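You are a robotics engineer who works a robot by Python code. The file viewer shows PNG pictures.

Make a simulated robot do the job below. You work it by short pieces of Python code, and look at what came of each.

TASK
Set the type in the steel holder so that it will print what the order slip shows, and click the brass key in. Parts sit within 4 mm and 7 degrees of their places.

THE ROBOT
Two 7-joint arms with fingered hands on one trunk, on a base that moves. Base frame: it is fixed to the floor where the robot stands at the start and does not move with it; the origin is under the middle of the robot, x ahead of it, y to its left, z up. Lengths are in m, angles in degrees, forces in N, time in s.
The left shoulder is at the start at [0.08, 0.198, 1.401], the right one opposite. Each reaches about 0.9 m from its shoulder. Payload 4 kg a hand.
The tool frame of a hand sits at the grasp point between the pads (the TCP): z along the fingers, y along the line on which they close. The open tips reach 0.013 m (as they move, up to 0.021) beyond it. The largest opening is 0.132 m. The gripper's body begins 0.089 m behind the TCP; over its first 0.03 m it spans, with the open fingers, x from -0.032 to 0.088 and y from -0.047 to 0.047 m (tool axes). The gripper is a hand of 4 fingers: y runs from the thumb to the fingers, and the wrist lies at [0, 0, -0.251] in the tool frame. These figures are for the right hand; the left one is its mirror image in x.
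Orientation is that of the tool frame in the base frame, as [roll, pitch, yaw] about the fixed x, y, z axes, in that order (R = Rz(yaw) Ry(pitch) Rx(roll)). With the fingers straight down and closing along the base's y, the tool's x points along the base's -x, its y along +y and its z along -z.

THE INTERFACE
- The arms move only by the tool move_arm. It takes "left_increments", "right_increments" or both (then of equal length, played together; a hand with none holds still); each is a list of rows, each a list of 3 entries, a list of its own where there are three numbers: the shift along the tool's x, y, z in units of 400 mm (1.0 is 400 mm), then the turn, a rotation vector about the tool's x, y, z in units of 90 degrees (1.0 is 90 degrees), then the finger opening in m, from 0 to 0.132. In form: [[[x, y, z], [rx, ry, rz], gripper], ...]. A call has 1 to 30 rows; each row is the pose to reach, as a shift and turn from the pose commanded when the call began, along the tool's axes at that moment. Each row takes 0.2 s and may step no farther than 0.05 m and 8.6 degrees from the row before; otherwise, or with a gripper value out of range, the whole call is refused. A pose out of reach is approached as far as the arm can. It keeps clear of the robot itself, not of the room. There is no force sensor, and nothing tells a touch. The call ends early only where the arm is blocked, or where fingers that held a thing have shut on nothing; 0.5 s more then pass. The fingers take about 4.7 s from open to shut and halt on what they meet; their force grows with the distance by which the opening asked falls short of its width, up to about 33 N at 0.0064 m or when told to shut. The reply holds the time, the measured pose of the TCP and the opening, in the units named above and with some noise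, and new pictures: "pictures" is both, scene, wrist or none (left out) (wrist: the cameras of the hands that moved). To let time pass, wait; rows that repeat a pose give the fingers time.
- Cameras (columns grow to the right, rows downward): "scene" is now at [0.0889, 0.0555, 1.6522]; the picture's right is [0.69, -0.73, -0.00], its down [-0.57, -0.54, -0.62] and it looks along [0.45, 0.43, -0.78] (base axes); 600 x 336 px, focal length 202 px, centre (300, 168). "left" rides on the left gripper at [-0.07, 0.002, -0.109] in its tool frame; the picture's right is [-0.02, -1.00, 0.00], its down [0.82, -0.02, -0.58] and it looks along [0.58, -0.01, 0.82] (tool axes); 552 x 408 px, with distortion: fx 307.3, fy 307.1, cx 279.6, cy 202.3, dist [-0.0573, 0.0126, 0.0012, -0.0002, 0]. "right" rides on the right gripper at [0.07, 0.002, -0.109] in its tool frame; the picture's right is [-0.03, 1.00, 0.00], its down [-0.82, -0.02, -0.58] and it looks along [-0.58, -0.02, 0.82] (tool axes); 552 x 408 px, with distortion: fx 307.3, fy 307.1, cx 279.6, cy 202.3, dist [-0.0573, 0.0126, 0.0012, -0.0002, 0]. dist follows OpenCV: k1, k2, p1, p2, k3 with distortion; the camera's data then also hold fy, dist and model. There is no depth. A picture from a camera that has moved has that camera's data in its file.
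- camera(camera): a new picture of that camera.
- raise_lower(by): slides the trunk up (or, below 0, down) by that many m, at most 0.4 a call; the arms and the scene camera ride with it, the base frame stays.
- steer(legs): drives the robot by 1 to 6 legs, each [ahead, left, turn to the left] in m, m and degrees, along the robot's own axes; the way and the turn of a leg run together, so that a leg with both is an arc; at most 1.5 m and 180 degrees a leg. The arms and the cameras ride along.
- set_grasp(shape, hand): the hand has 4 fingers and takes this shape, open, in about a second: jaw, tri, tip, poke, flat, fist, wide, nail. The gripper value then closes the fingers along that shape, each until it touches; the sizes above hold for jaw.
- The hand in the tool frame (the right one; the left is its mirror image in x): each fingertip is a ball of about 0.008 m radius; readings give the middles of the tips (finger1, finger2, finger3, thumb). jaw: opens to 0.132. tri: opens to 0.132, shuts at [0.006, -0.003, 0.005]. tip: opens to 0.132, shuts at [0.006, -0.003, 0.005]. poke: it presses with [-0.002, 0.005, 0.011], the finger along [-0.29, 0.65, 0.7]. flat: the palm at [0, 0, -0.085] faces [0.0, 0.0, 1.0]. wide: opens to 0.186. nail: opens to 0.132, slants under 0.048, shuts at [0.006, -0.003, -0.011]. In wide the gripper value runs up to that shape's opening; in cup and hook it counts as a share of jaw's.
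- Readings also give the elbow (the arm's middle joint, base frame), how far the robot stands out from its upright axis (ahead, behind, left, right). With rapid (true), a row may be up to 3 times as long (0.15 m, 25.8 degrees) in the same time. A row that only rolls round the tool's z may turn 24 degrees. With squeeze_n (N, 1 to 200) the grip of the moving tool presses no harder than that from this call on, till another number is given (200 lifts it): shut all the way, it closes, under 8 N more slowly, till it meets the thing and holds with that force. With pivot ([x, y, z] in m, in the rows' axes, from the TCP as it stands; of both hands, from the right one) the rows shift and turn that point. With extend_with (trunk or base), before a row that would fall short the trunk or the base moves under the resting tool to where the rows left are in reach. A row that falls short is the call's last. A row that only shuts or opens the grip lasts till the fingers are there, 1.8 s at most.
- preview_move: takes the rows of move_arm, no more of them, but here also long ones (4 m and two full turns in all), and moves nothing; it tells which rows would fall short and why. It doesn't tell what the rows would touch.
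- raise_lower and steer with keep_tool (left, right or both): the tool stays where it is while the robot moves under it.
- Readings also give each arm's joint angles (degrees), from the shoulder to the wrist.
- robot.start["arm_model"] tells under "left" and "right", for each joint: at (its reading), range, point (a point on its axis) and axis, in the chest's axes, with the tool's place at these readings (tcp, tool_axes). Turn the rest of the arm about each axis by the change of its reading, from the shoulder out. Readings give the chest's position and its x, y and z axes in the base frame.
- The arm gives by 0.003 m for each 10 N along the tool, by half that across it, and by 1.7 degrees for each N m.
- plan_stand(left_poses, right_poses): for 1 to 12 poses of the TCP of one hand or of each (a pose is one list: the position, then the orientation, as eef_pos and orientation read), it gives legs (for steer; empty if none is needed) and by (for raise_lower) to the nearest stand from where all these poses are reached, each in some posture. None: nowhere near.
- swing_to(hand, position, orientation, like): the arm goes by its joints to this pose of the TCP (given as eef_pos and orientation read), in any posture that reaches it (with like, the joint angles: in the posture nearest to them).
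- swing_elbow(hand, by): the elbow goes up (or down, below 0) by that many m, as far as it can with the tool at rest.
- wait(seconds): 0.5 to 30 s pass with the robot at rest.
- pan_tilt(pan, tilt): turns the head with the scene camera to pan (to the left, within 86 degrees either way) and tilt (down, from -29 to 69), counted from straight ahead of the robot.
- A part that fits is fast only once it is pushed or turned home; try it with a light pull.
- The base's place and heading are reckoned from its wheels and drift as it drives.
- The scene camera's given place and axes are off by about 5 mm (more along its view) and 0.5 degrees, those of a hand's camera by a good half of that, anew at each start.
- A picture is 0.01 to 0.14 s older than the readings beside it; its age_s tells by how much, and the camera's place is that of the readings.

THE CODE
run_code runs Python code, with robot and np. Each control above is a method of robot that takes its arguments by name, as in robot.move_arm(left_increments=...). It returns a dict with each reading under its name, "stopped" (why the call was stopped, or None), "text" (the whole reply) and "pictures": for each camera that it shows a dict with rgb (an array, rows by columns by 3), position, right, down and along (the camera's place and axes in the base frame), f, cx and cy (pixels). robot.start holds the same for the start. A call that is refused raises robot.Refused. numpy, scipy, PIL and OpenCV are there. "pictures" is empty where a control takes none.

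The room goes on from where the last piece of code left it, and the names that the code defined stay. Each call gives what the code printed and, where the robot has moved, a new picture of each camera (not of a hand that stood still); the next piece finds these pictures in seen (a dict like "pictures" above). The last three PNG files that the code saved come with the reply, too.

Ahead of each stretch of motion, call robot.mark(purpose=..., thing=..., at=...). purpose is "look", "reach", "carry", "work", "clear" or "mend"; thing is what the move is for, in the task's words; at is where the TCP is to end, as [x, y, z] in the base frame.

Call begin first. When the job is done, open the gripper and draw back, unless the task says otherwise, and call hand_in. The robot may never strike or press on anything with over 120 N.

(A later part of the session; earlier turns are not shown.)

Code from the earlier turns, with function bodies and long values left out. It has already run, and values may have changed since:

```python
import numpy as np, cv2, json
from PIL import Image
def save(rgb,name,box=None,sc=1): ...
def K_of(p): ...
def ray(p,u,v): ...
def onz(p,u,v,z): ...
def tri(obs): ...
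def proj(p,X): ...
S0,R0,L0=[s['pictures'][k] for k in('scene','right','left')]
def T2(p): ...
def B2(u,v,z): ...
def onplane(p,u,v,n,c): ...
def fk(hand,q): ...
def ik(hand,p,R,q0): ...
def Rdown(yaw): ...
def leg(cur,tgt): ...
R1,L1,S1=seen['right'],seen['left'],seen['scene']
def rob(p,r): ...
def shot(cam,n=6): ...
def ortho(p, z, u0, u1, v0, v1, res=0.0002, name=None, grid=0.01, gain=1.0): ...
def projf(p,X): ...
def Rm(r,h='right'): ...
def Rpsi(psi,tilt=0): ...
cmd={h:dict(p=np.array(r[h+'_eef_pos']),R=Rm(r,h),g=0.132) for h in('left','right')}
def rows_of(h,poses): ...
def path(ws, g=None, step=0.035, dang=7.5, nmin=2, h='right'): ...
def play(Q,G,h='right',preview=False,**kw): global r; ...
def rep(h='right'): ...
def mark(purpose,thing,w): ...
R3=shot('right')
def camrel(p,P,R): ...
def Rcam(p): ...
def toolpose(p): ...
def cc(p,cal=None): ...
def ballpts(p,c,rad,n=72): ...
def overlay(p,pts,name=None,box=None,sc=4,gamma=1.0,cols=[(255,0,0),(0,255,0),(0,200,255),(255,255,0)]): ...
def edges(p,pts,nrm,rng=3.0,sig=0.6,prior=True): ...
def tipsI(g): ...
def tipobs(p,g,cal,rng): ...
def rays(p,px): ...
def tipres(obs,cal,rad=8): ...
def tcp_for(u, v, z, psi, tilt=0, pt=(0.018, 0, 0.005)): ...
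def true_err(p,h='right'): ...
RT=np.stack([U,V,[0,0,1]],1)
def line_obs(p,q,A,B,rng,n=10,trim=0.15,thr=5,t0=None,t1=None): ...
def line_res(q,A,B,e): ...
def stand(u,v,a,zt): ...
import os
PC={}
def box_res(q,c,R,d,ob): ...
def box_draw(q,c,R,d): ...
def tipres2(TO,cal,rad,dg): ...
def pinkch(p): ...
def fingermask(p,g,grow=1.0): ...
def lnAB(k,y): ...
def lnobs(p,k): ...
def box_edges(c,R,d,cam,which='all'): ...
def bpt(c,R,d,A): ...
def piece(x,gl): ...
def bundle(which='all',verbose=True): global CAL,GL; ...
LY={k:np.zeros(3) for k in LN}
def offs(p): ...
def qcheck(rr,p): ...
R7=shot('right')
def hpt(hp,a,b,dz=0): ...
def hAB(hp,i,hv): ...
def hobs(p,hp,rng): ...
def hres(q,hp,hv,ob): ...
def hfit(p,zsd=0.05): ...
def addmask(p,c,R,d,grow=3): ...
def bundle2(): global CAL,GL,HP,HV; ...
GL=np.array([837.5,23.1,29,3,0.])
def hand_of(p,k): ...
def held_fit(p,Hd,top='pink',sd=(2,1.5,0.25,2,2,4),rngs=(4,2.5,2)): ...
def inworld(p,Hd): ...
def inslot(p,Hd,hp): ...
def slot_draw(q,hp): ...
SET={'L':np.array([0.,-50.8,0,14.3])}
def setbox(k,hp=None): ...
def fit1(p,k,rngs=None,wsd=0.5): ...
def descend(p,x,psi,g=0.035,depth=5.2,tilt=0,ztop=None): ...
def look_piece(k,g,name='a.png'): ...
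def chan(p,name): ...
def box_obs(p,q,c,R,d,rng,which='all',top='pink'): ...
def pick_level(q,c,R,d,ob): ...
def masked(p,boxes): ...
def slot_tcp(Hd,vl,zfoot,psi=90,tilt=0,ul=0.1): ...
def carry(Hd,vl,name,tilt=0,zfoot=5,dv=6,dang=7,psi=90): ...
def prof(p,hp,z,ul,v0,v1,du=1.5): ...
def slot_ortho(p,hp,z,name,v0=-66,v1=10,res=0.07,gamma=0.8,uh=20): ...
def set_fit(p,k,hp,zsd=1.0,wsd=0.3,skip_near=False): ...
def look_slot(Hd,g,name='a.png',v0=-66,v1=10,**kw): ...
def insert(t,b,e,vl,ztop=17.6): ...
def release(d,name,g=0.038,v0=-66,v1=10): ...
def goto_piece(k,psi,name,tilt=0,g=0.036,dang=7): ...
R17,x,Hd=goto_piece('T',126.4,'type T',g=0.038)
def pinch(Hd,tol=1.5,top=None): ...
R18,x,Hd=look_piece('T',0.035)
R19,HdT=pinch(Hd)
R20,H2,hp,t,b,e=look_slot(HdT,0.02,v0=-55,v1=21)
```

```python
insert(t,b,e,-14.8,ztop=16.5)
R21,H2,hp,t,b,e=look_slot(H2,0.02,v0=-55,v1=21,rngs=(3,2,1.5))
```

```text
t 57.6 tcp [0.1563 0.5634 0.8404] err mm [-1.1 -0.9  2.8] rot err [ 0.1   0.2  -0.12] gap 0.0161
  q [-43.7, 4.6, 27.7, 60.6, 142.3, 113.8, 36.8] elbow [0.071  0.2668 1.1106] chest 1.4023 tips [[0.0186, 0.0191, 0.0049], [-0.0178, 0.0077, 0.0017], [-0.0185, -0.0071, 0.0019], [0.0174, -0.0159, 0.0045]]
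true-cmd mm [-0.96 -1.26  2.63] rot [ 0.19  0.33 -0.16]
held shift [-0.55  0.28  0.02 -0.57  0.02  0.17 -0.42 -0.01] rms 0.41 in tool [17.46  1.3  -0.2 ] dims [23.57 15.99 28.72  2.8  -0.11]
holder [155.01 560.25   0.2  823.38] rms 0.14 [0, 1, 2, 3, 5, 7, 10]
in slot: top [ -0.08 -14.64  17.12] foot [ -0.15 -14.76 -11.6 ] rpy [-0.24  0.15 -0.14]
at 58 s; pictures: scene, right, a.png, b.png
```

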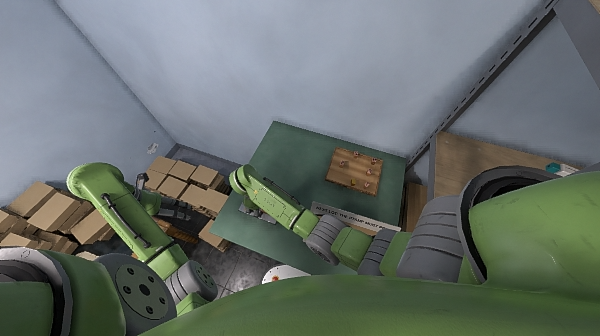

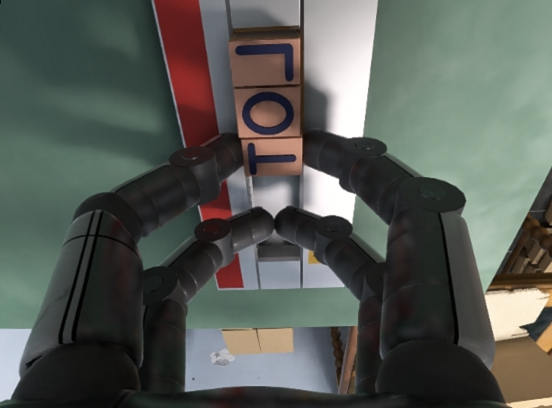

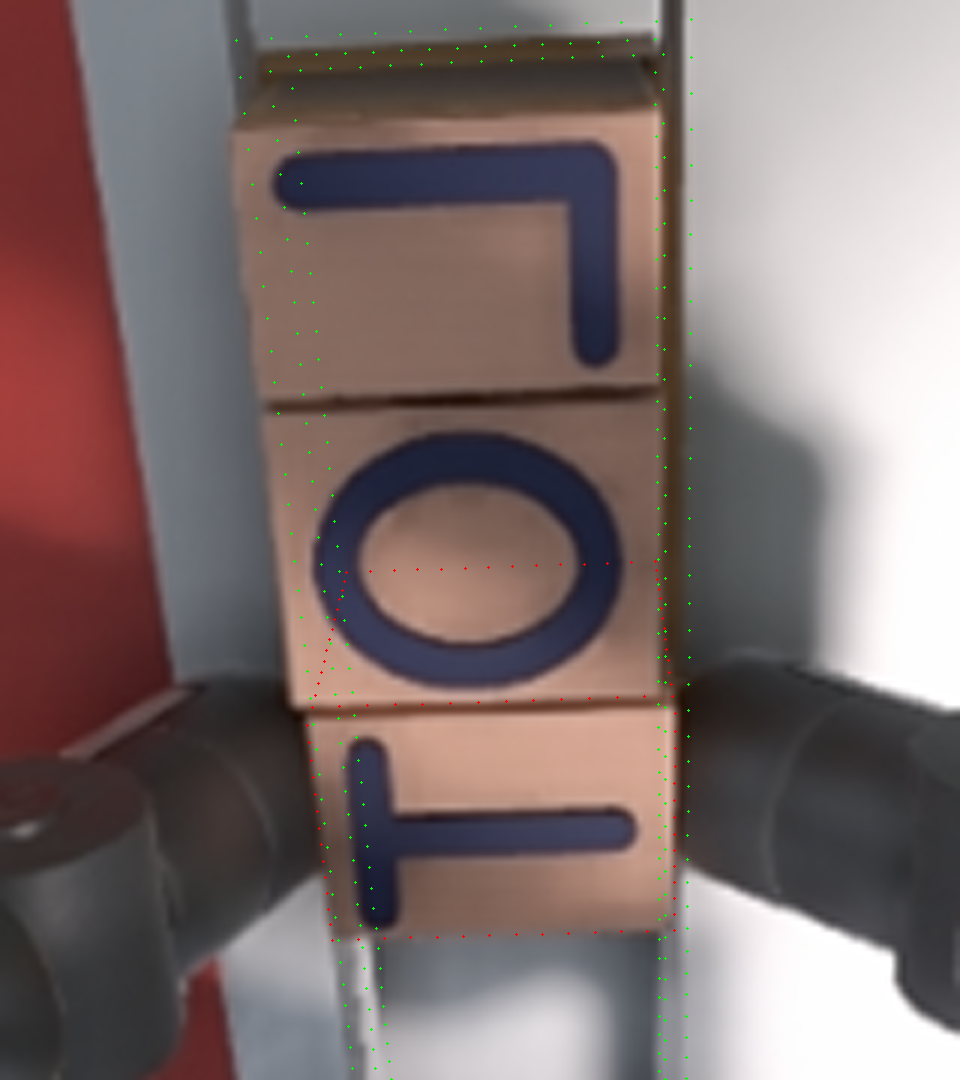

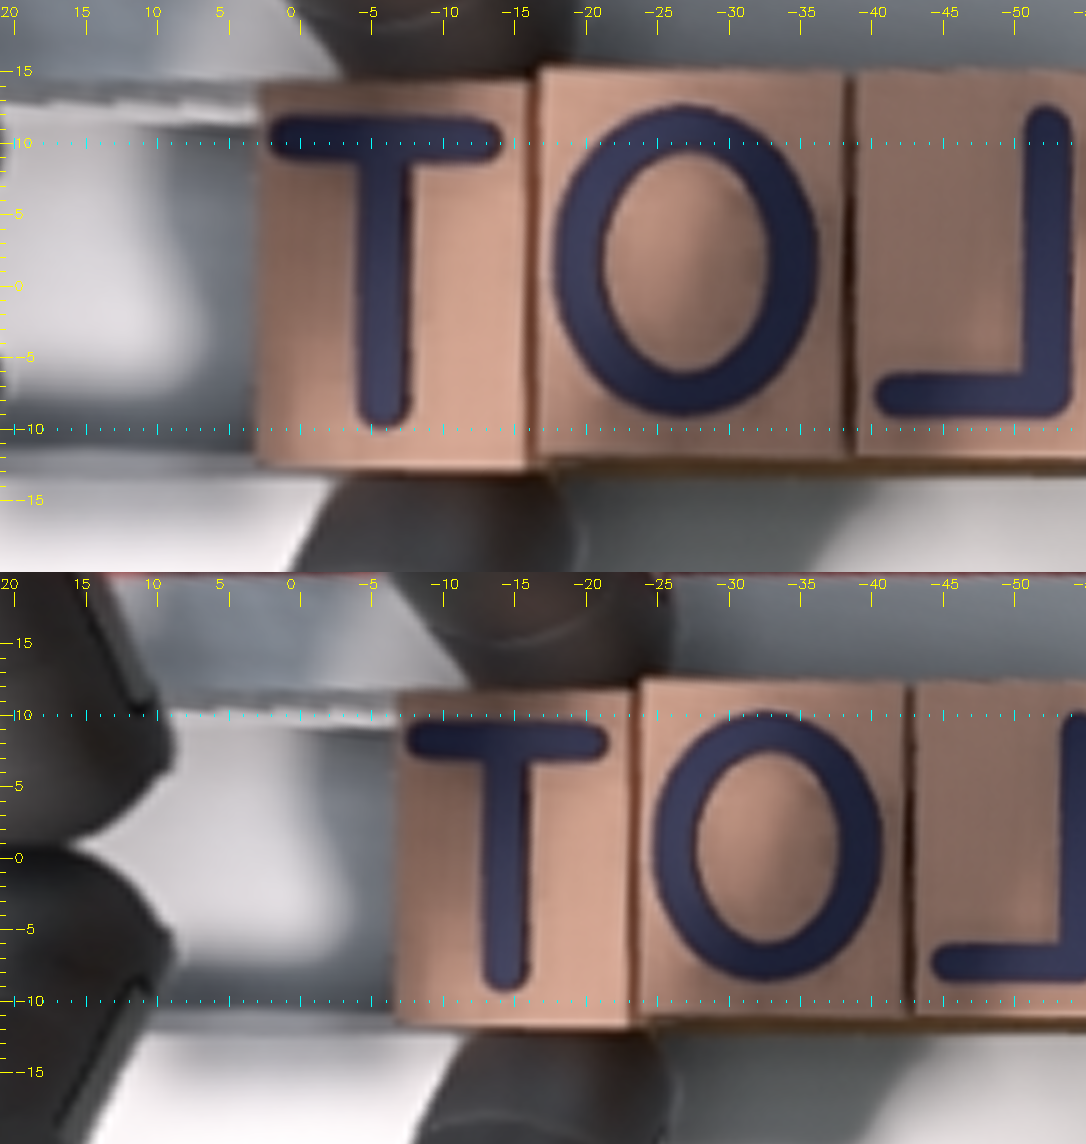

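```python
SET['T']=np.array([0,-14.8,0,16.3])
R22,hp22=release([0,0,0],'type T',v0=-66,v1=10)
os.replace('b.png','c.png')
R23,x,Hd=goto_piece('2',104.3,'type 2',g=0.038)
```

```text
t 59.3 tcp [0.1562 0.5637 0.8405] err mm [-1.1 -0.7  2.9] rot err [ 0.1   0.2  -0.12] gap 0.0372
  q [-43.7, 4.6, 27.7, 60.6, 142.3, 113.8, 36.8] elbow [0.071  0.2668 1.1106] chest 1.4023 tips [[0.0181, 0.0267, 0.0059], [-0.018, 0.0269, 0.0063], [-0.0182, -0.0275, 0.0053], [0.0181, -0.0272, 0.0046]]
true-cmd mm [-0.92 -1.14  2.85] rot [ 0.19  0.32 -0.16]
holder [155.03 560.21   0.21 823.44] rms 0.14 [0, 1, 2, 3, 5, 7, 10]
t 63.4 tcp [0.5637 0.2618 0.8649] err mm [ 0.3 -0.4  0.9] rot err [ 0.1 -0.3  0.3] gap 0.0376
  q [17.4, 32.1, 18.6, 33.5, 149.1, 101.2, -32.6] elbow [0.2668 0.1919 1.1859] chest 1.4055 tips [[0.0181, 0.0267, 0.0059], [-0.019, 0.0276, 0.005], [-0.0182, -0.0275, 0.0053], [0.0181, -0.0272, 0.0046]]
true-cmd mm [0.06 1.21 0.63] rot [ 0.12 -0.27  0.31]
2 [566.37 243.72  15.46  14.99] top in tool [19.88  1.98 27.91] long axis in tool [-0.026 -1.     0.002]
at 63 s; pictures: scene, right, c.png, a.png
```

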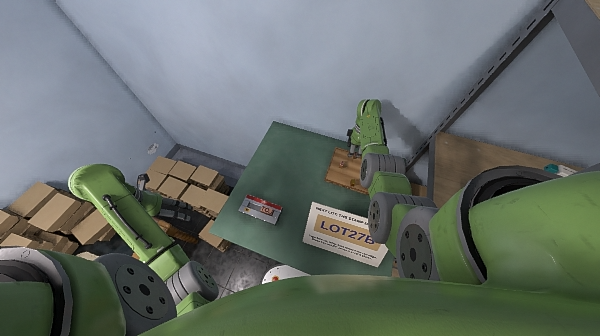

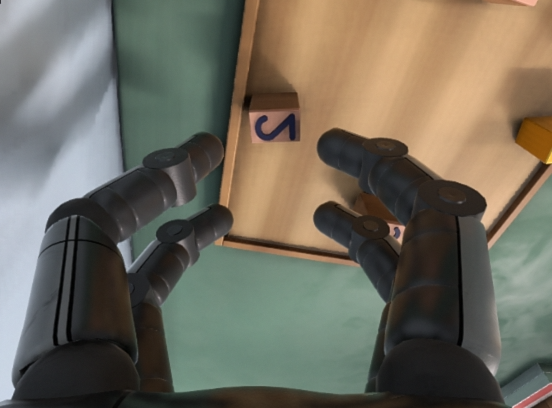

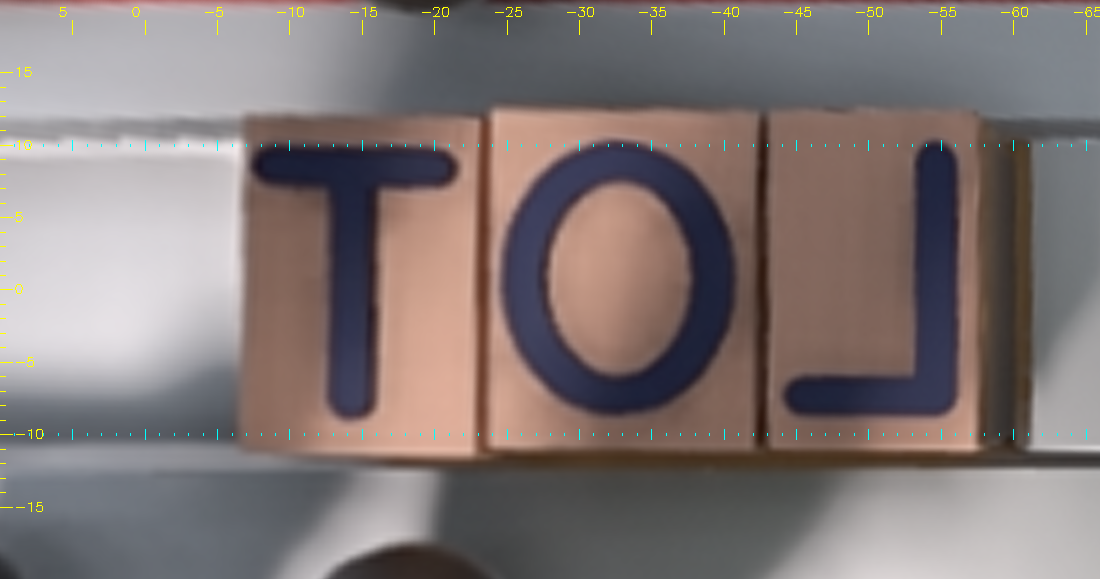

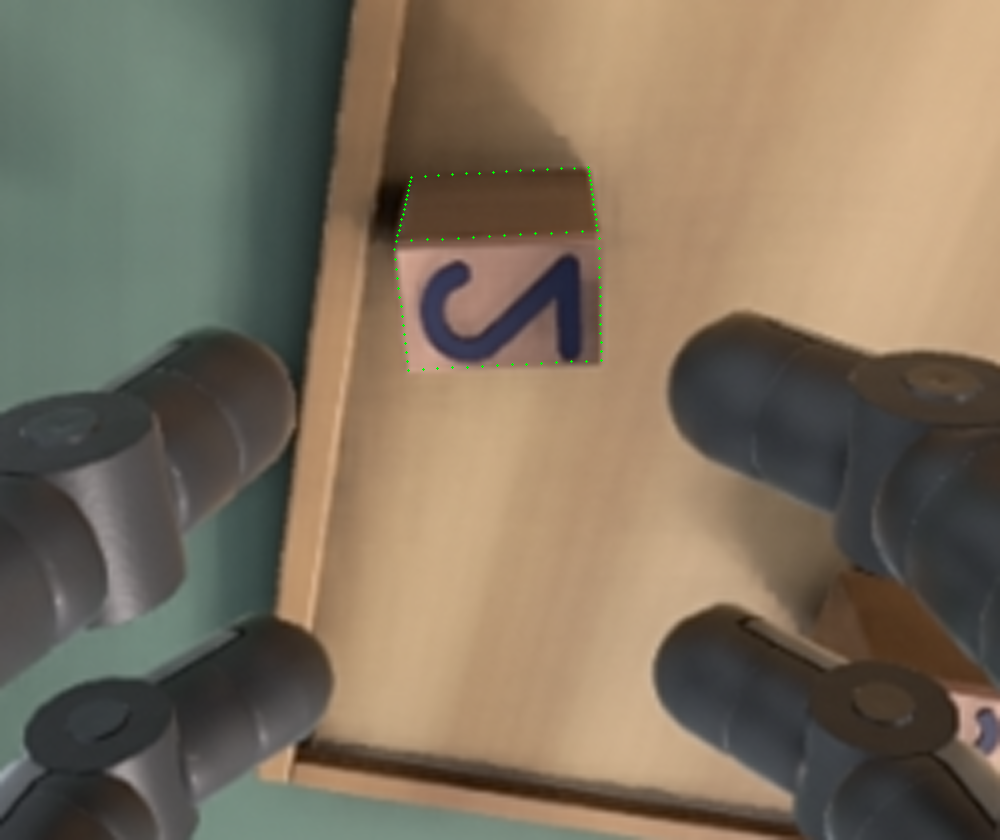

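```python
def descend(p,x,psi,g=0.035,depth=5.2,tilt=0,ztop=None):
    of=offs(p);of[:3]=0.4*of[:3]+0.6*np.array([-0.0014,-0.0007,0.0012]);of[3:]*=0.5
    W=tcp_for(x[0]/1000,x[1]/1000,((ztop or GL[0])-depth)/1000,psi,tilt)-of
    Q,G=path([W],g=g,step=0.015);play(Q,G)
PC['2']=x
descend(R23,x,105.0)
R24,x,Hd=look_piece('2',0.035)
R25,Hd2=pinch(Hd)
```

```text
t 64.6 tcp [0.5636 0.2605 0.8364] err mm [ 1.1 -0.5  1. ] rot err [-0.1   0.17  0.06] gap 0.0353
  q [17.4, 36.7, 11.9, 29.7, 151.8, 93.5, -30.2] elbow [0.2767 0.1919 1.1876] chest 1.4055 tips [[0.0179, 0.0254, 0.005], [-0.0179, 0.0252, 0.0049], [-0.0181, -0.025, 0.0057], [0.0179, -0.0264, 0.0045]]
true-cmd mm [-0.31 -0.6   0.49] rot [-0.03  0.08  0.18]
2 [565.83 243.76  14.72  15.6 ] top in tool [17.06  0.82 -0.62] long axis in tool [ 0.004 -1.    -0.   ]
lateral [-0.96  0.52 -0.  ] depth 5.62
t 65.8 tcp [0.5636 0.2604 0.8366] err mm [ 1.  -0.6  1.2] rot err [-0.1   0.17 -0.04] gap 0.0189
  q [17.4, 36.5, 12.0, 29.8, 151.8, 93.6, -30.2] elbow [0.2767 0.1919 1.1876] chest 1.4055 tips [[0.0182, 0.0168, 0.0051], [-0.0179, 0.0068, 0.0006], [-0.0175, -0.0046, 0.0], [0.0191, -0.0172, 0.0057]]
held shift [ 0.03 -0.7  -0.2  -0.41  0.05  0.3  -0.39  0.21] rms 0.43 in tool [17.09 -0.3  -0.82] dims [23.61 15.21 28.72  2.8  -0.11]
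at 66 s; pictures: scene, right, a.png, b.png
```

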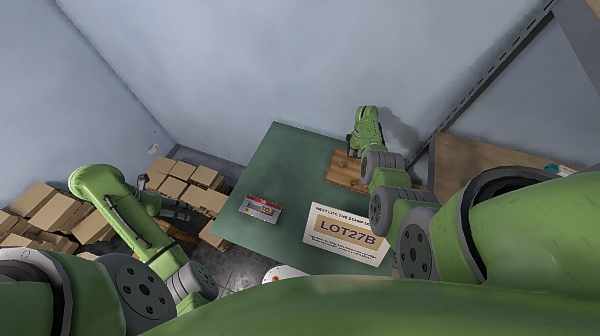

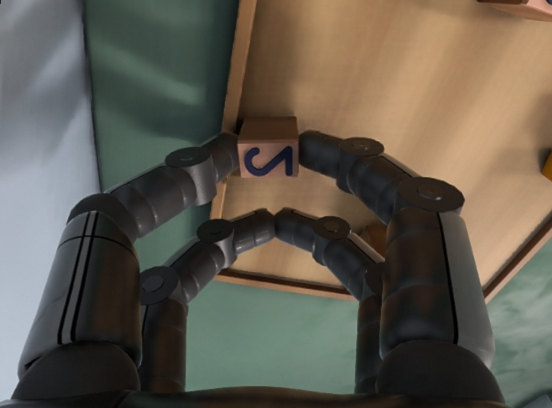

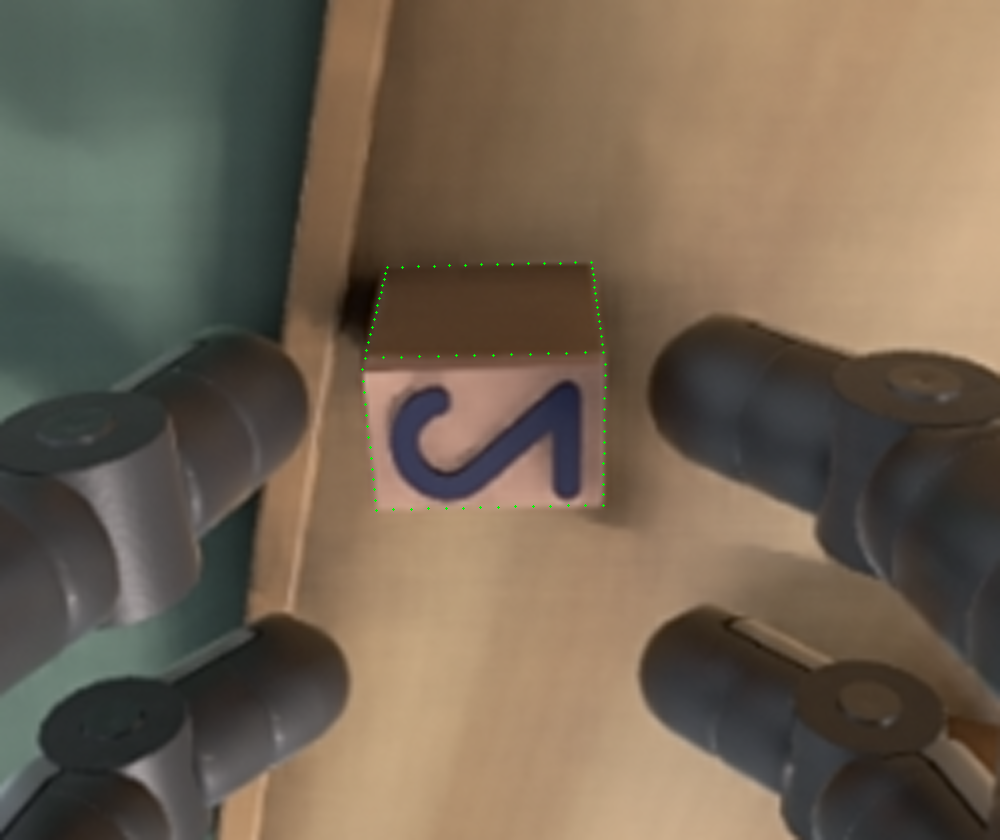

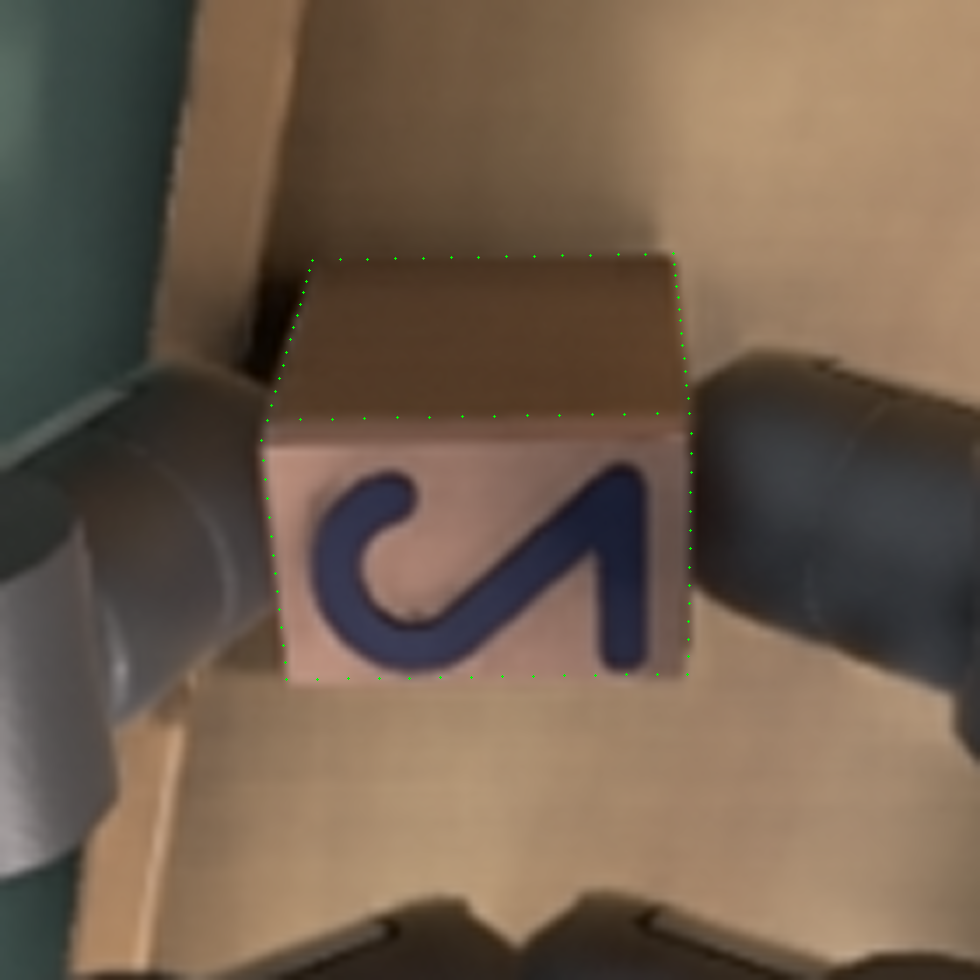

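```python
Hd2['d'][1]=0.0155
OFH=np.array([-0.0019,-0.0014,0.0012,0,0])
carry(Hd2,1.6,'type 2')
R26,H2,hp,t,b,e=look_slot(Hd2,0.02,v0=-40,v1=36,rngs=(3,2,1.5))
```

```text
t 71.4 tcp [0.1563 0.5869 0.8561] err mm [-0.3  0.6  2.2] rot err [ 0.1 -0.1  0.1] gap 0.0169
  q [-44.5, 9.9, 24.9, 59.3, 141.9, 114.8, 36.6] elbow [0.0744 0.2858 1.1228] chest 1.4065 tips [[0.0182, 0.0179, 0.0049], [-0.0181, 0.0082, 0.0012], [-0.0176, -0.0076, 0.0017], [0.0191, -0.0172, 0.0057]]
true-cmd mm [0.28 1.48 2.54] rot [ 0.14 -0.17 -0.02]
held shift [ 0.17  0.38  0.08  0.28 -0.27 -0.44 -0.04 -0.04] rms 0.34 in tool [17.26  0.08 -0.74] dims [23.57 15.46 28.72  2.8  -0.11]
holder [155.47 561.91   0.21 822.91] rms 0.09 [0, 1, 2, 5, 7]
in slot: top [ 1.41  8.64 34.19] foot [1.43 8.94 5.48] rpy [ 0.6  -0.03 -0.31]
at 71 s; pictures: scene, right, a.png, b.png
```

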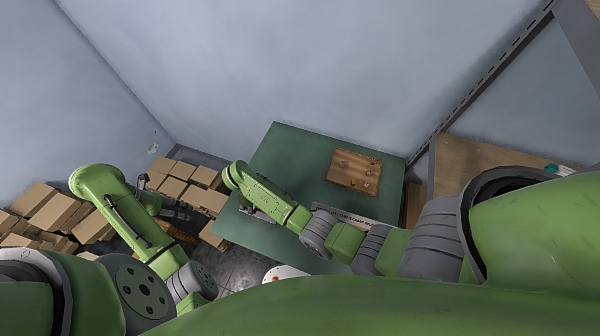

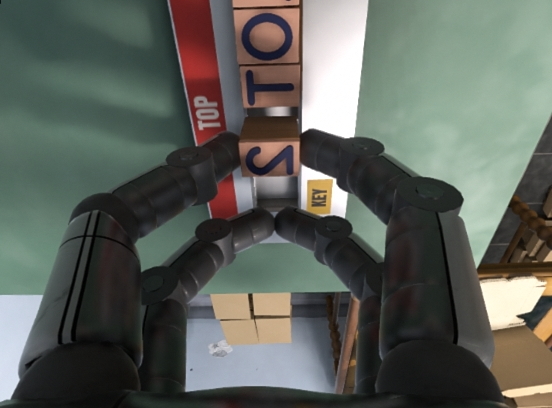

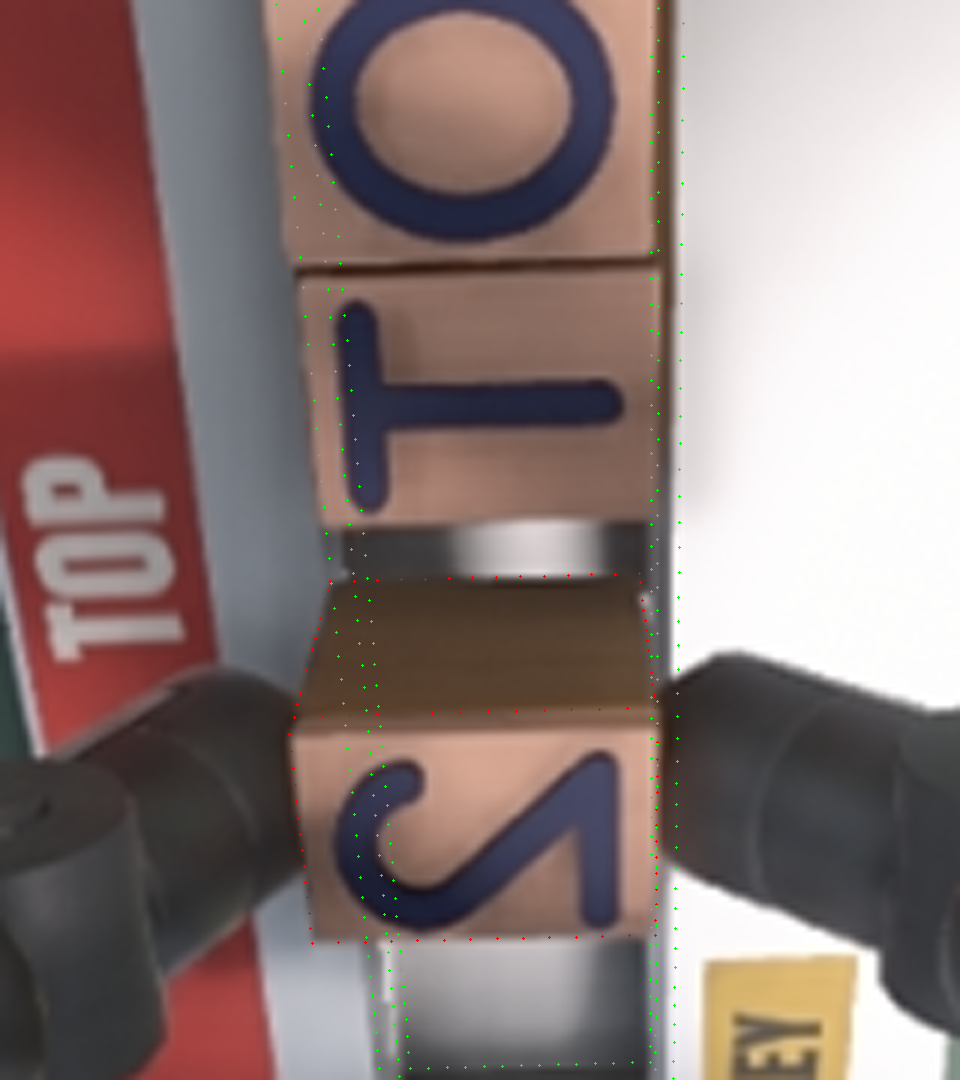

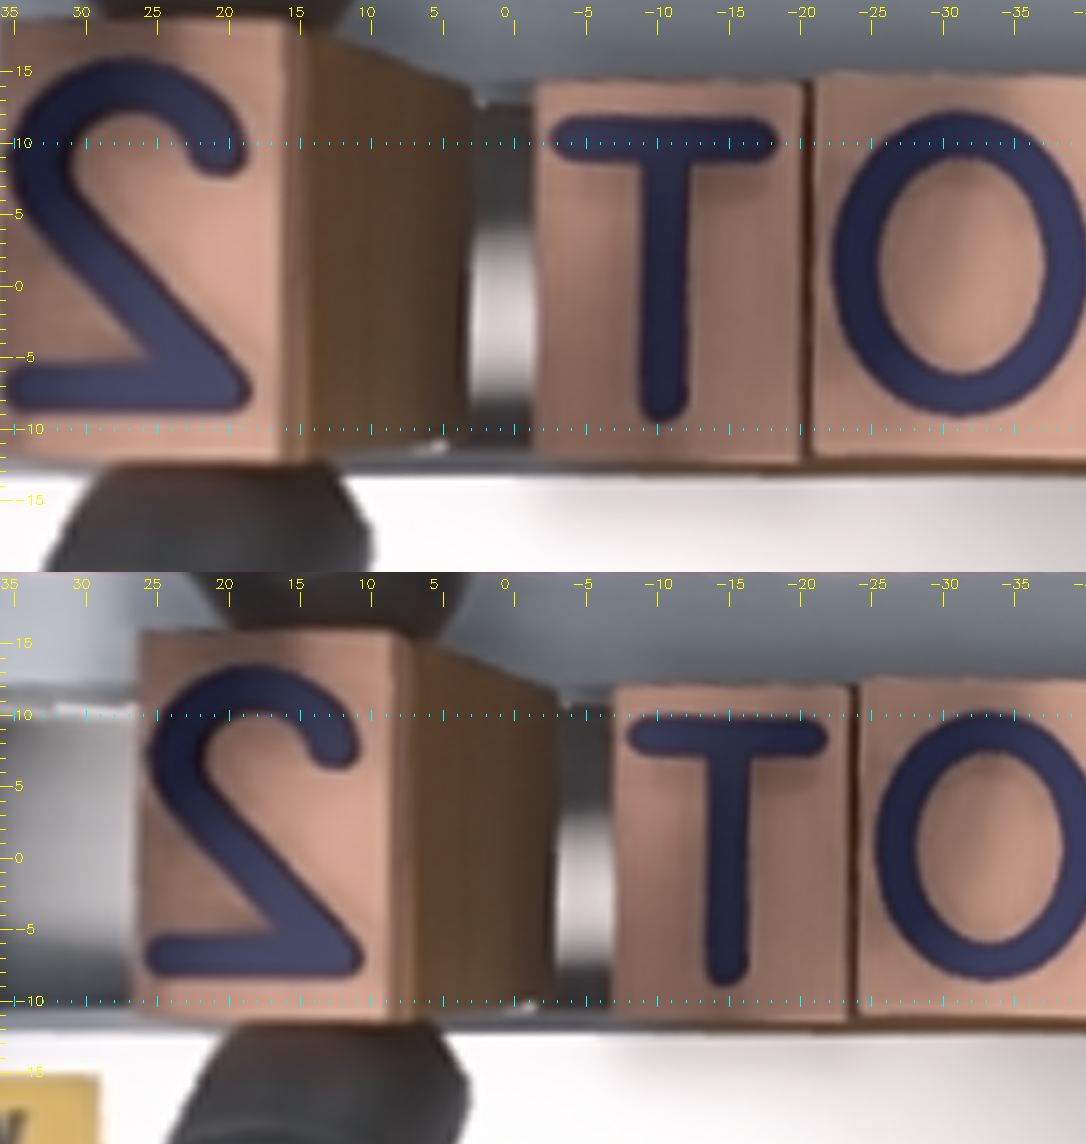

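```python
insert(t,b,e,1.7,ztop=16.7)
R27,H2,hp,t,b,e=look_slot(H2,0.02,v0=-50,v1=26,rngs=(3,2,1.5))
```

```text
t 73.1 tcp [0.1565 0.5784 0.8385] err mm [ 0.9 -0.8  2.1] rot err [ 0.1  -0.1  -0.19] gap 0.0177
  q [-44.3, 9.1, 23.3, 59.4, 143.6, 111.7, 37.6] elbow [0.073  0.2808 1.1174] chest 1.4065 tips [[0.0182, 0.0179, 0.0049], [-0.0179, 0.0099, 0.0031], [-0.0174, -0.0095, 0.0024], [0.0171, -0.0181, 0.0054]]
true-cmd mm [ 0.08 -0.81  2.49] rot [ 0.16 -0.05 -0.23]
held shift [-0.56  0.13 -0.04 -0.81  1.28  0.48 -0.56  0.01] rms 0.44 in tool [16.7   0.2  -0.78] dims [23.59 14.9  28.72  2.8  -0.11]
holder [155.38 561.01   0.25 822.91] rms 0.14 [0, 1, 2, 3, 5]
in slot: top [ 0.27  0.72 16.72] foot [ -0.1    0.32 -11.99] rpy [-0.8   0.74 -0.31]
at 73 s; pictures: scene, right, a.png, b.png
```

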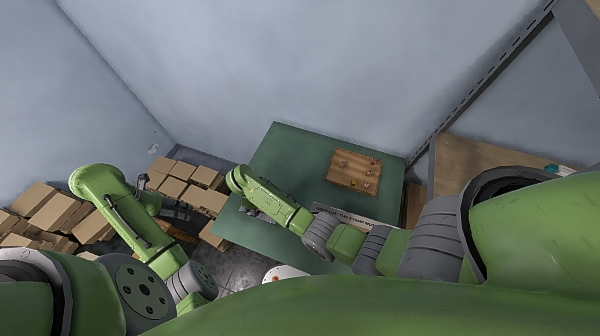

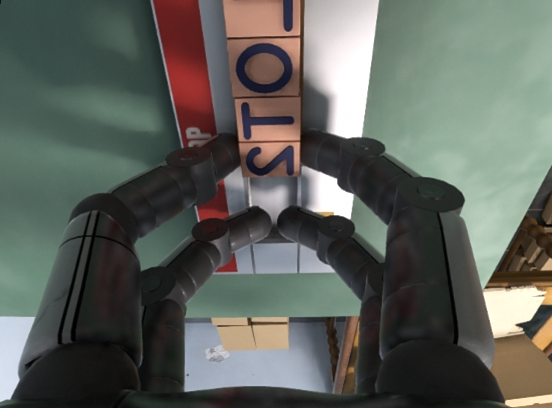

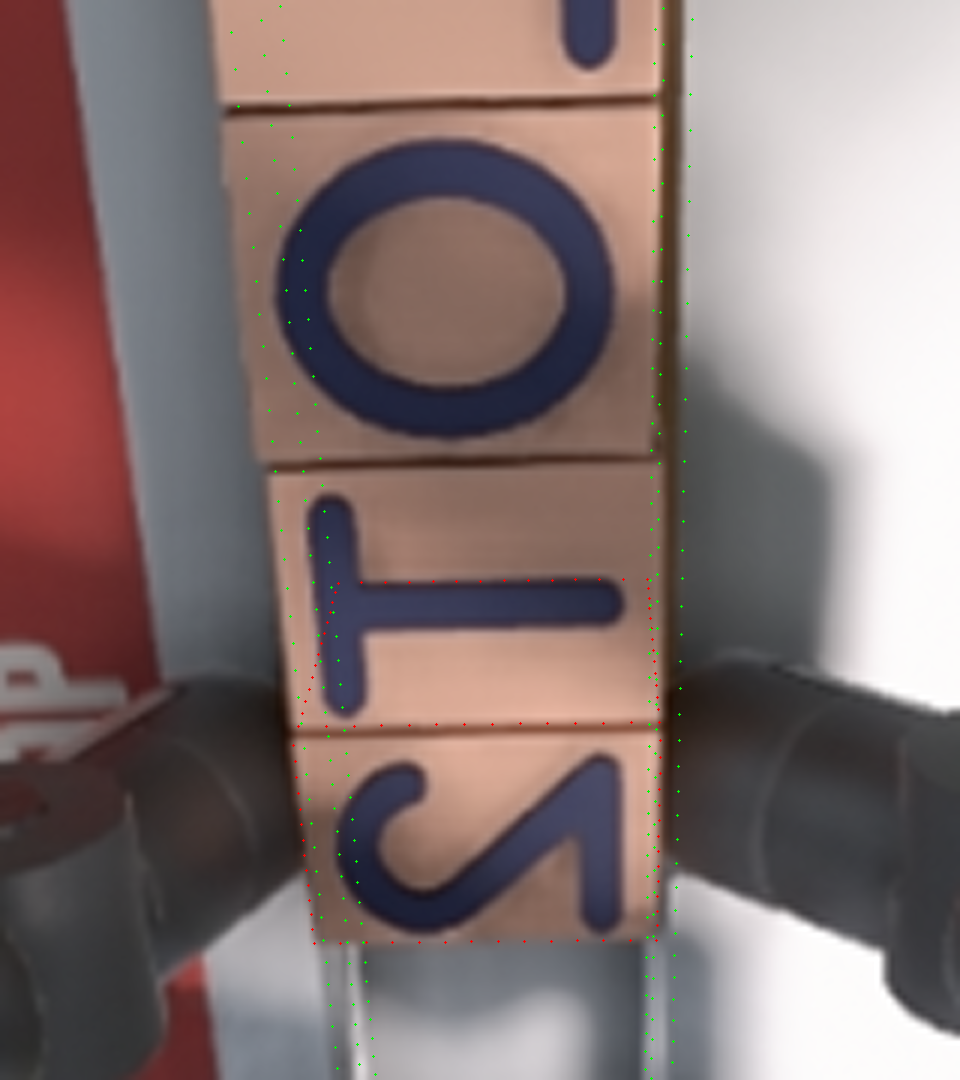

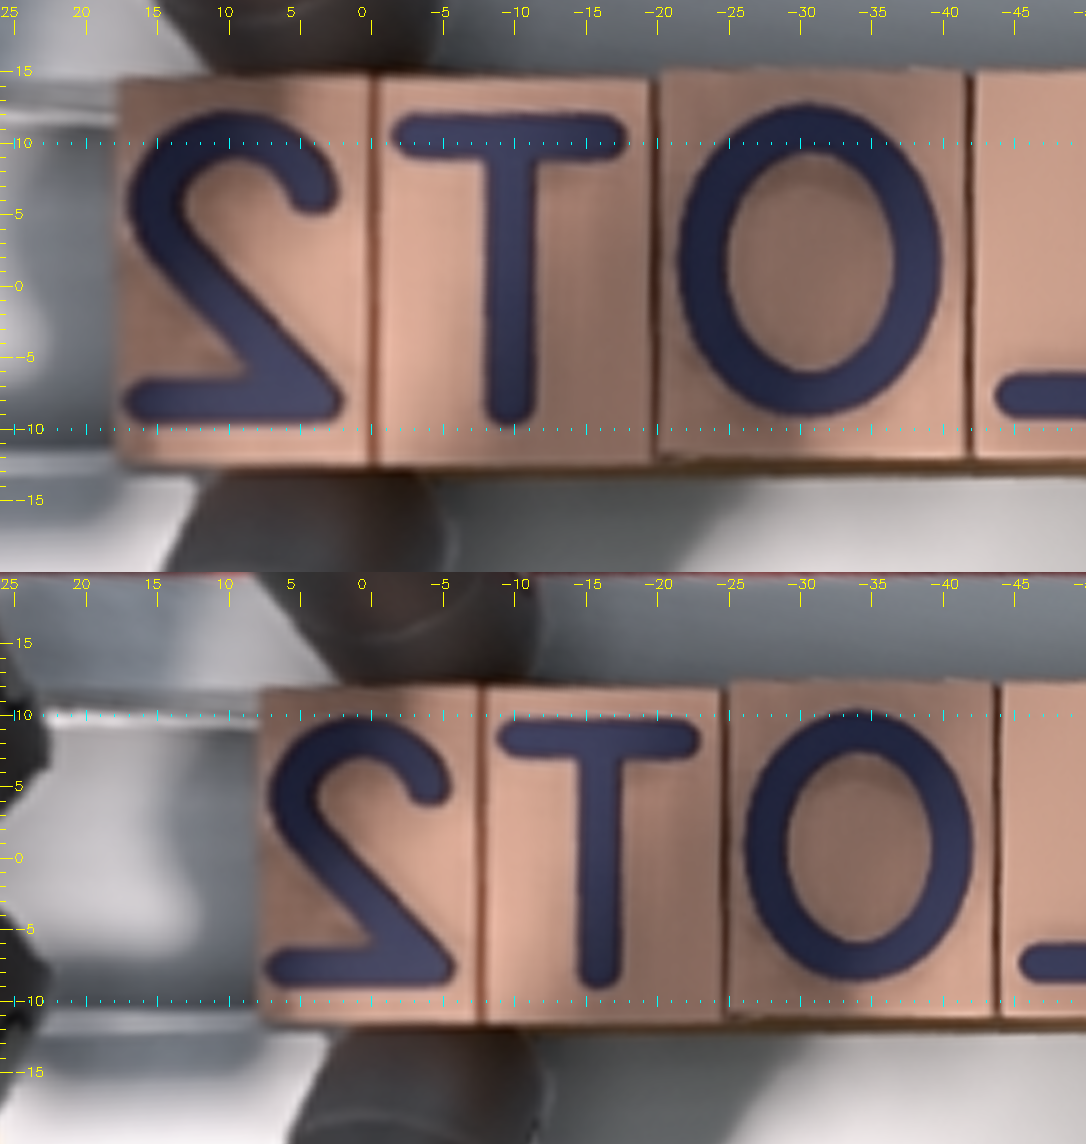

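```python
SET['2']=np.array([0.3,0.2,0,15.4]);SET['T'][1]=-16.2;SET['O'][1]=-34.2
R28,hp28=release([0,0,0],'type 2',v0=-56,v1=20)
print(T2(tri([(cc(R3),229.7,78.5),(cc(R17),372,23),(cc(R19),390,36)])[0]))
ims=[overlay(p,[],None,b,6,0.8) for p,b in((R3,(190,35,290,125)),(R17,(320,0,420,90)),(R19,(335,0,435,90)),(R23,(452,95,552,185)))]
Image.fromarray(np.vstack([np.hstack(ims[:2]),np.hstack(ims[2:])])).save('a.png')
```

```text
t 74.6 tcp [0.1566 0.578  0.8385] err mm [ 1.  -1.3  2.1] rot err [-0.   -0.1  -0.19] gap 0.0388
  q [-44.3, 9.1, 23.3, 59.4, 143.5, 111.8, 37.5] elbow [0.073  0.2808 1.1174] chest 1.4065 tips [[0.0176, 0.0315, 0.0052], [-0.0183, 0.0256, 0.0048], [-0.0181, -0.0257, 0.0047], [0.0177, -0.0273, 0.0048]]
true-cmd mm [ 0.11 -1.22  2.55] rot [ 0.13 -0.02 -0.23]
holder [155.44 561.03   0.23 822.97] rms 0.12 [0, 1, 2, 3, 5, 7, 10]
[0.4135 0.2203 0.8344]
at 75 s; pictures: scene, right, b.png, a.png
```

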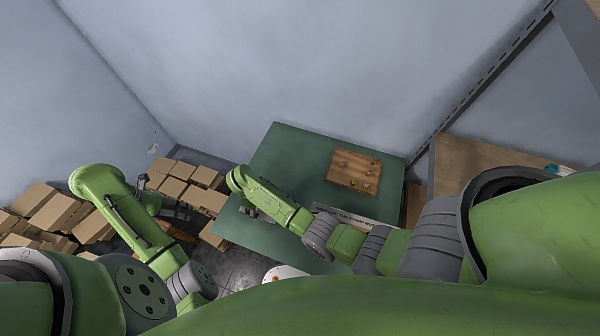

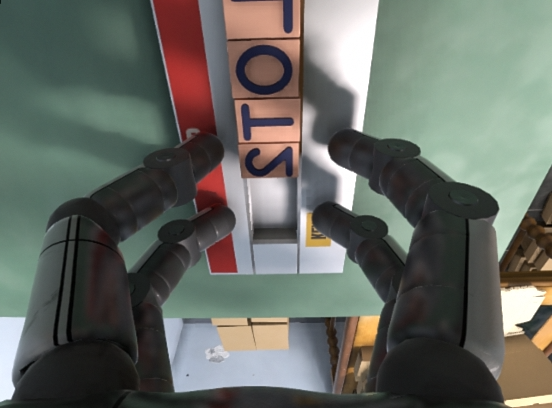

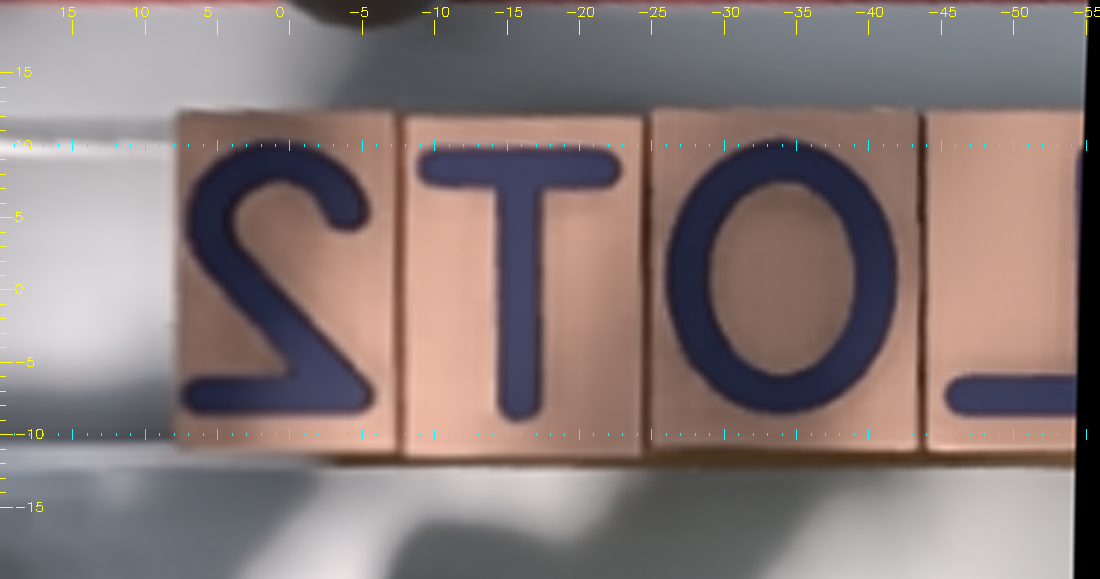

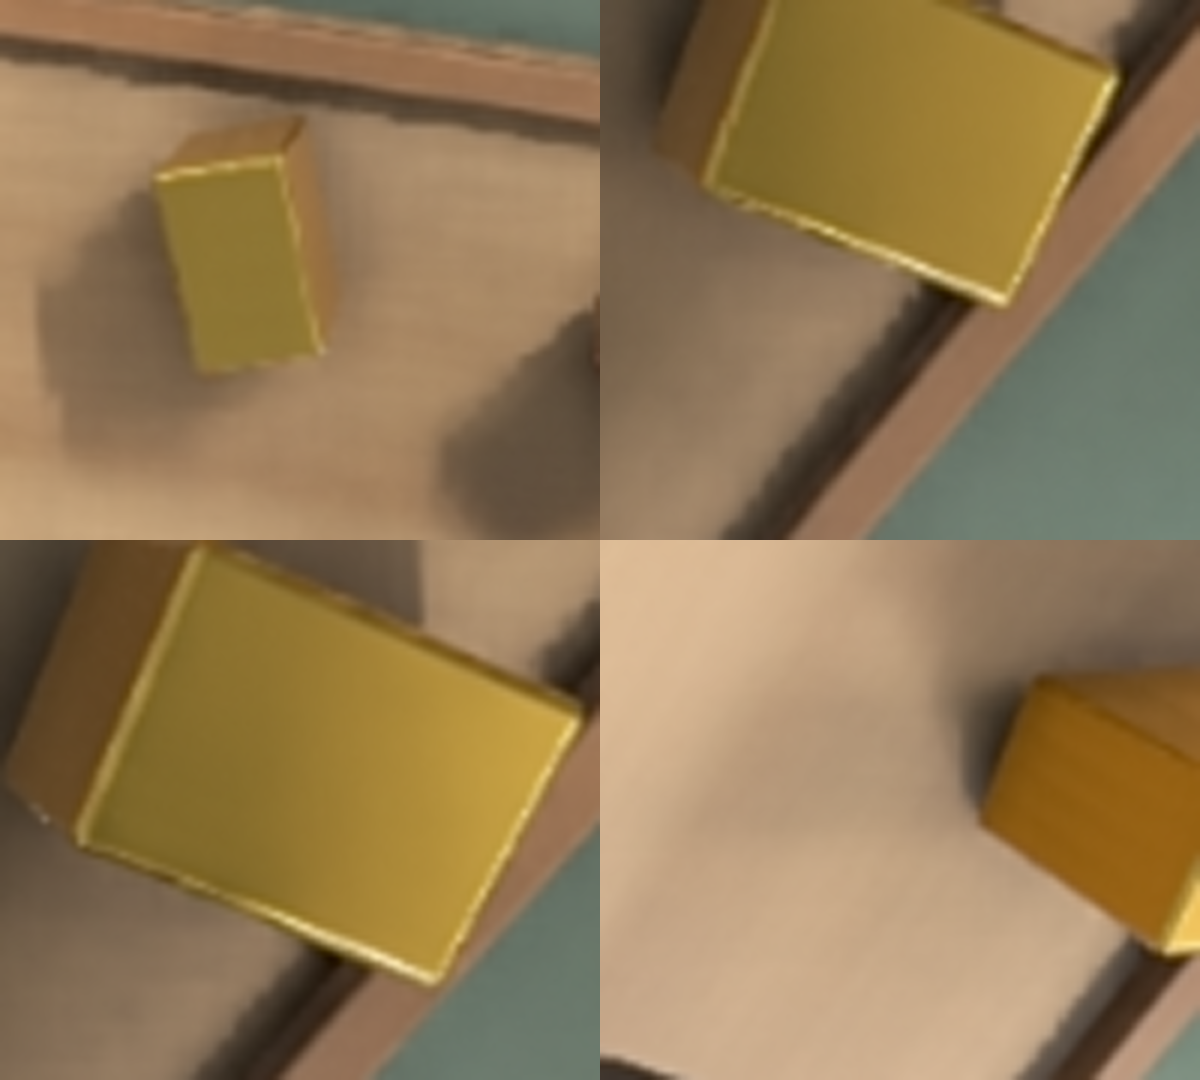

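```python
def px(o,x,y,sc=6):return o[0]+(x+.5)/sc-.5,o[1]+(y+.5)/sc-.5
q3,q17,q19=cc(R3),cc(R17),cc(R19)
KC=[tri([(q3,*px((190,35),153,175)),(q19,*px((335,0),585,175)),(q17,*px((320,0),520,75))]),
 tri([(q3,*px((190,35),285,153)),(q19,*px((335,0),440,448)),(q17,*px((320,0),406,308))]),
 tri([(q3,*px((190,35),326,353)),(q19,*px((335,0),75,303)),(q17,*px((320,0),100,188))]),
 tri([(q3,*px((190,35),198,378)),(q19,*px((335,0),200,-5))])]
K4=np.array([T2(k[0]) for k in KC])*1000;print(K4,K4.mean(0),np.linalg.norm(K4-np.roll(K4,1,0),axis=1))
d=K4[2]+K4[3]-K4[0]-K4[1];print(np.degrees(np.arctan2(d[1],d[0])))
PC['K']=np.array([*K4.mean(0)[:2],np.degrees(np.arctan2(d[1],d[0])),15.]);ZK=K4[:,2].mean()
def boxdist(X,c,R,d):
    l=(X-c)@R+[0,0,d[2]/2];return np.linalg.norm(np.maximum(abs(l)-d[:3]/2,0),axis=1)
def clearance(k,psi,tilt,others,g0=0.035):
    x=PC[k];w=tcp_for(x[0]/1000,x[1]/1000,0.8312,psi,tilt);P=B2(*w[:3]);R=Rpsi(psi,tilt);out={}
    for o in others:
        gl=GL.copy()
        if o=='K':gl[0]=ZK
        else:gl[0]+=1
        m=9
        for g in np.linspace(-0.004,g0,8):
            for t in tipsI(g):
                if t[0]>0 and g<0.018:continue
                kn=np.array([t[0],np.sign(t[1])*(0.052+0.15*g),-0.033]);f=np.linspace(0,1,12)
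                m=min(m,(boxdist(P+(t+np.outer(f,kn-t))@R.T,*piece(PC[o],gl))-(0.0083+0.005*np.minimum(1,2*f))).min())
        out[o]=round(m*1000,1)
    return out
for tilt in(0,-10,-15,-20,-25,10):print(tilt,clearance('7',62,tilt,'KP'),T2(B2(*tcp_for(.419,.16,.831,62,tilt)[:3])+Rpsi(62,tilt)@[0,0,-.251]),(Rpsi(62,tilt)@[-.036,0,0])[2])
print(clearance('B',-89,0,'P'),clearance('K',105,0,'P5'),clearance('K',-75,0,'P5'))
for z in(1.05,1.1,1.15):print('shelf board corner',T2(onz(S1,416,168,z)),T2(onz(S0,383,195,z)))
print('post',T2(tri([(S1,402,86),(S0,386,128)])[0]))
```

```text
[[404.6001 209.8742 835.2832]
 [400.1624 224.7451 834.9482]
 [422.7916 231.4963 834.5739]
 [427.7811 215.9986 835.4697]] [413.8338 220.5285 835.0688] [23.9771 15.5225 23.6178 16.3057]
15.698731346247296
0 {'K': np.float64(-4.6), 'P': np.float64(0.2)} [0.4275 0.1759 1.087 ] -4.437342591868191e-34
-10 {'K': np.float64(0.2), 'P': np.float64(5.4)} [0.4065 0.1364 1.0862] 0.006251334396009492
-15 {'K': np.float64(2.7), 'P': np.float64(8.0)} [0.3961 0.1168 1.0829] 0.009317485623690745
-20 {'K': np.float64(4.9), 'P': np.float64(10.4)} [0.3858 0.0976 1.0777] 0.01231272515972407
-25 {'K': np.float64(7.6), 'P': np.float64(13.0)} [0.3759 0.0789 1.0706] 0.015214257422665179
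10 {'K': np.float64(-9.3), 'P': np.float64(-4.6)} [0.4482 0.2149 1.08  ] -0.006251334396009492
{'P': np.float64(7.7)} {'P': np.float64(52.9), '5': np.float64(24.5)} {'P': np.float64(18.9), '5': np.float64(45.5)}
shelf board corner [ 0.1687 -0.0186  1.05  ] [ 0.2466 -0.0672  1.05  ]
shelf board corner [0.1346 0.0092 1.1   ] [ 0.2093 -0.0583  1.1   ]
shelf board corner [0.1004 0.037  1.15  ] [ 0.1719 -0.0494  1.15  ]
post [ 0.621  -0.0144  1.0344]
at 75 s; pictures: none, as the robot has not moved
```

```python
w=cmd['right']['w'];W=tcp_for(.419,.160,0.860,62,-20)
Q,G=path([w+[0,0,0.02,0,0],w+[0.004,0,0.040,0,0],[0.375,0.47,0.905,76,-10],W+[-0.005,0.018,0.014,0,0],W,W-[0,0,0.03,0,0]]);play(Q,G,preview=True)
R29,x,Hd=goto_piece('7',62,'type 7',tilt=-20,g=0.035)
```

```text
20 every row is in reach
right fingertips at the last pose, as now bent (base frame): [[0.608, 0.371, 0.831], [0.62, 0.403, 0.844], [0.671, 0.395, 0.844], [0.666, 0.361, 0.831]]
t 79.5 tcp [0.4264 0.1735 0.8703] err mm [-1.5 -1.3  0.4] rot err [-0.13  0.   -0.09] gap 0.0348
  q [37.0, -13.4, 31.9, 80.8, 162.1, 112.0, -13.8] elbow [0.0822 0.1339 1.0948] chest 1.4064 tips [[0.0185, 0.0255, 0.0046], [-0.0181, 0.0247, 0.0046], [-0.0176, -0.0255, 0.0048], [0.0182, -0.0255, 0.0052]]
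true-cmd mm [-0.13 -0.86  2.  ] rot [-0.09  0.12 -0.15]
7 [421.03 162.33 -27.43  14.11] top in tool [24.58  0.5  28.57] long axis in tool [-0.007 -1.     0.002]
at 80 s; pictures: scene, right, a.png
```

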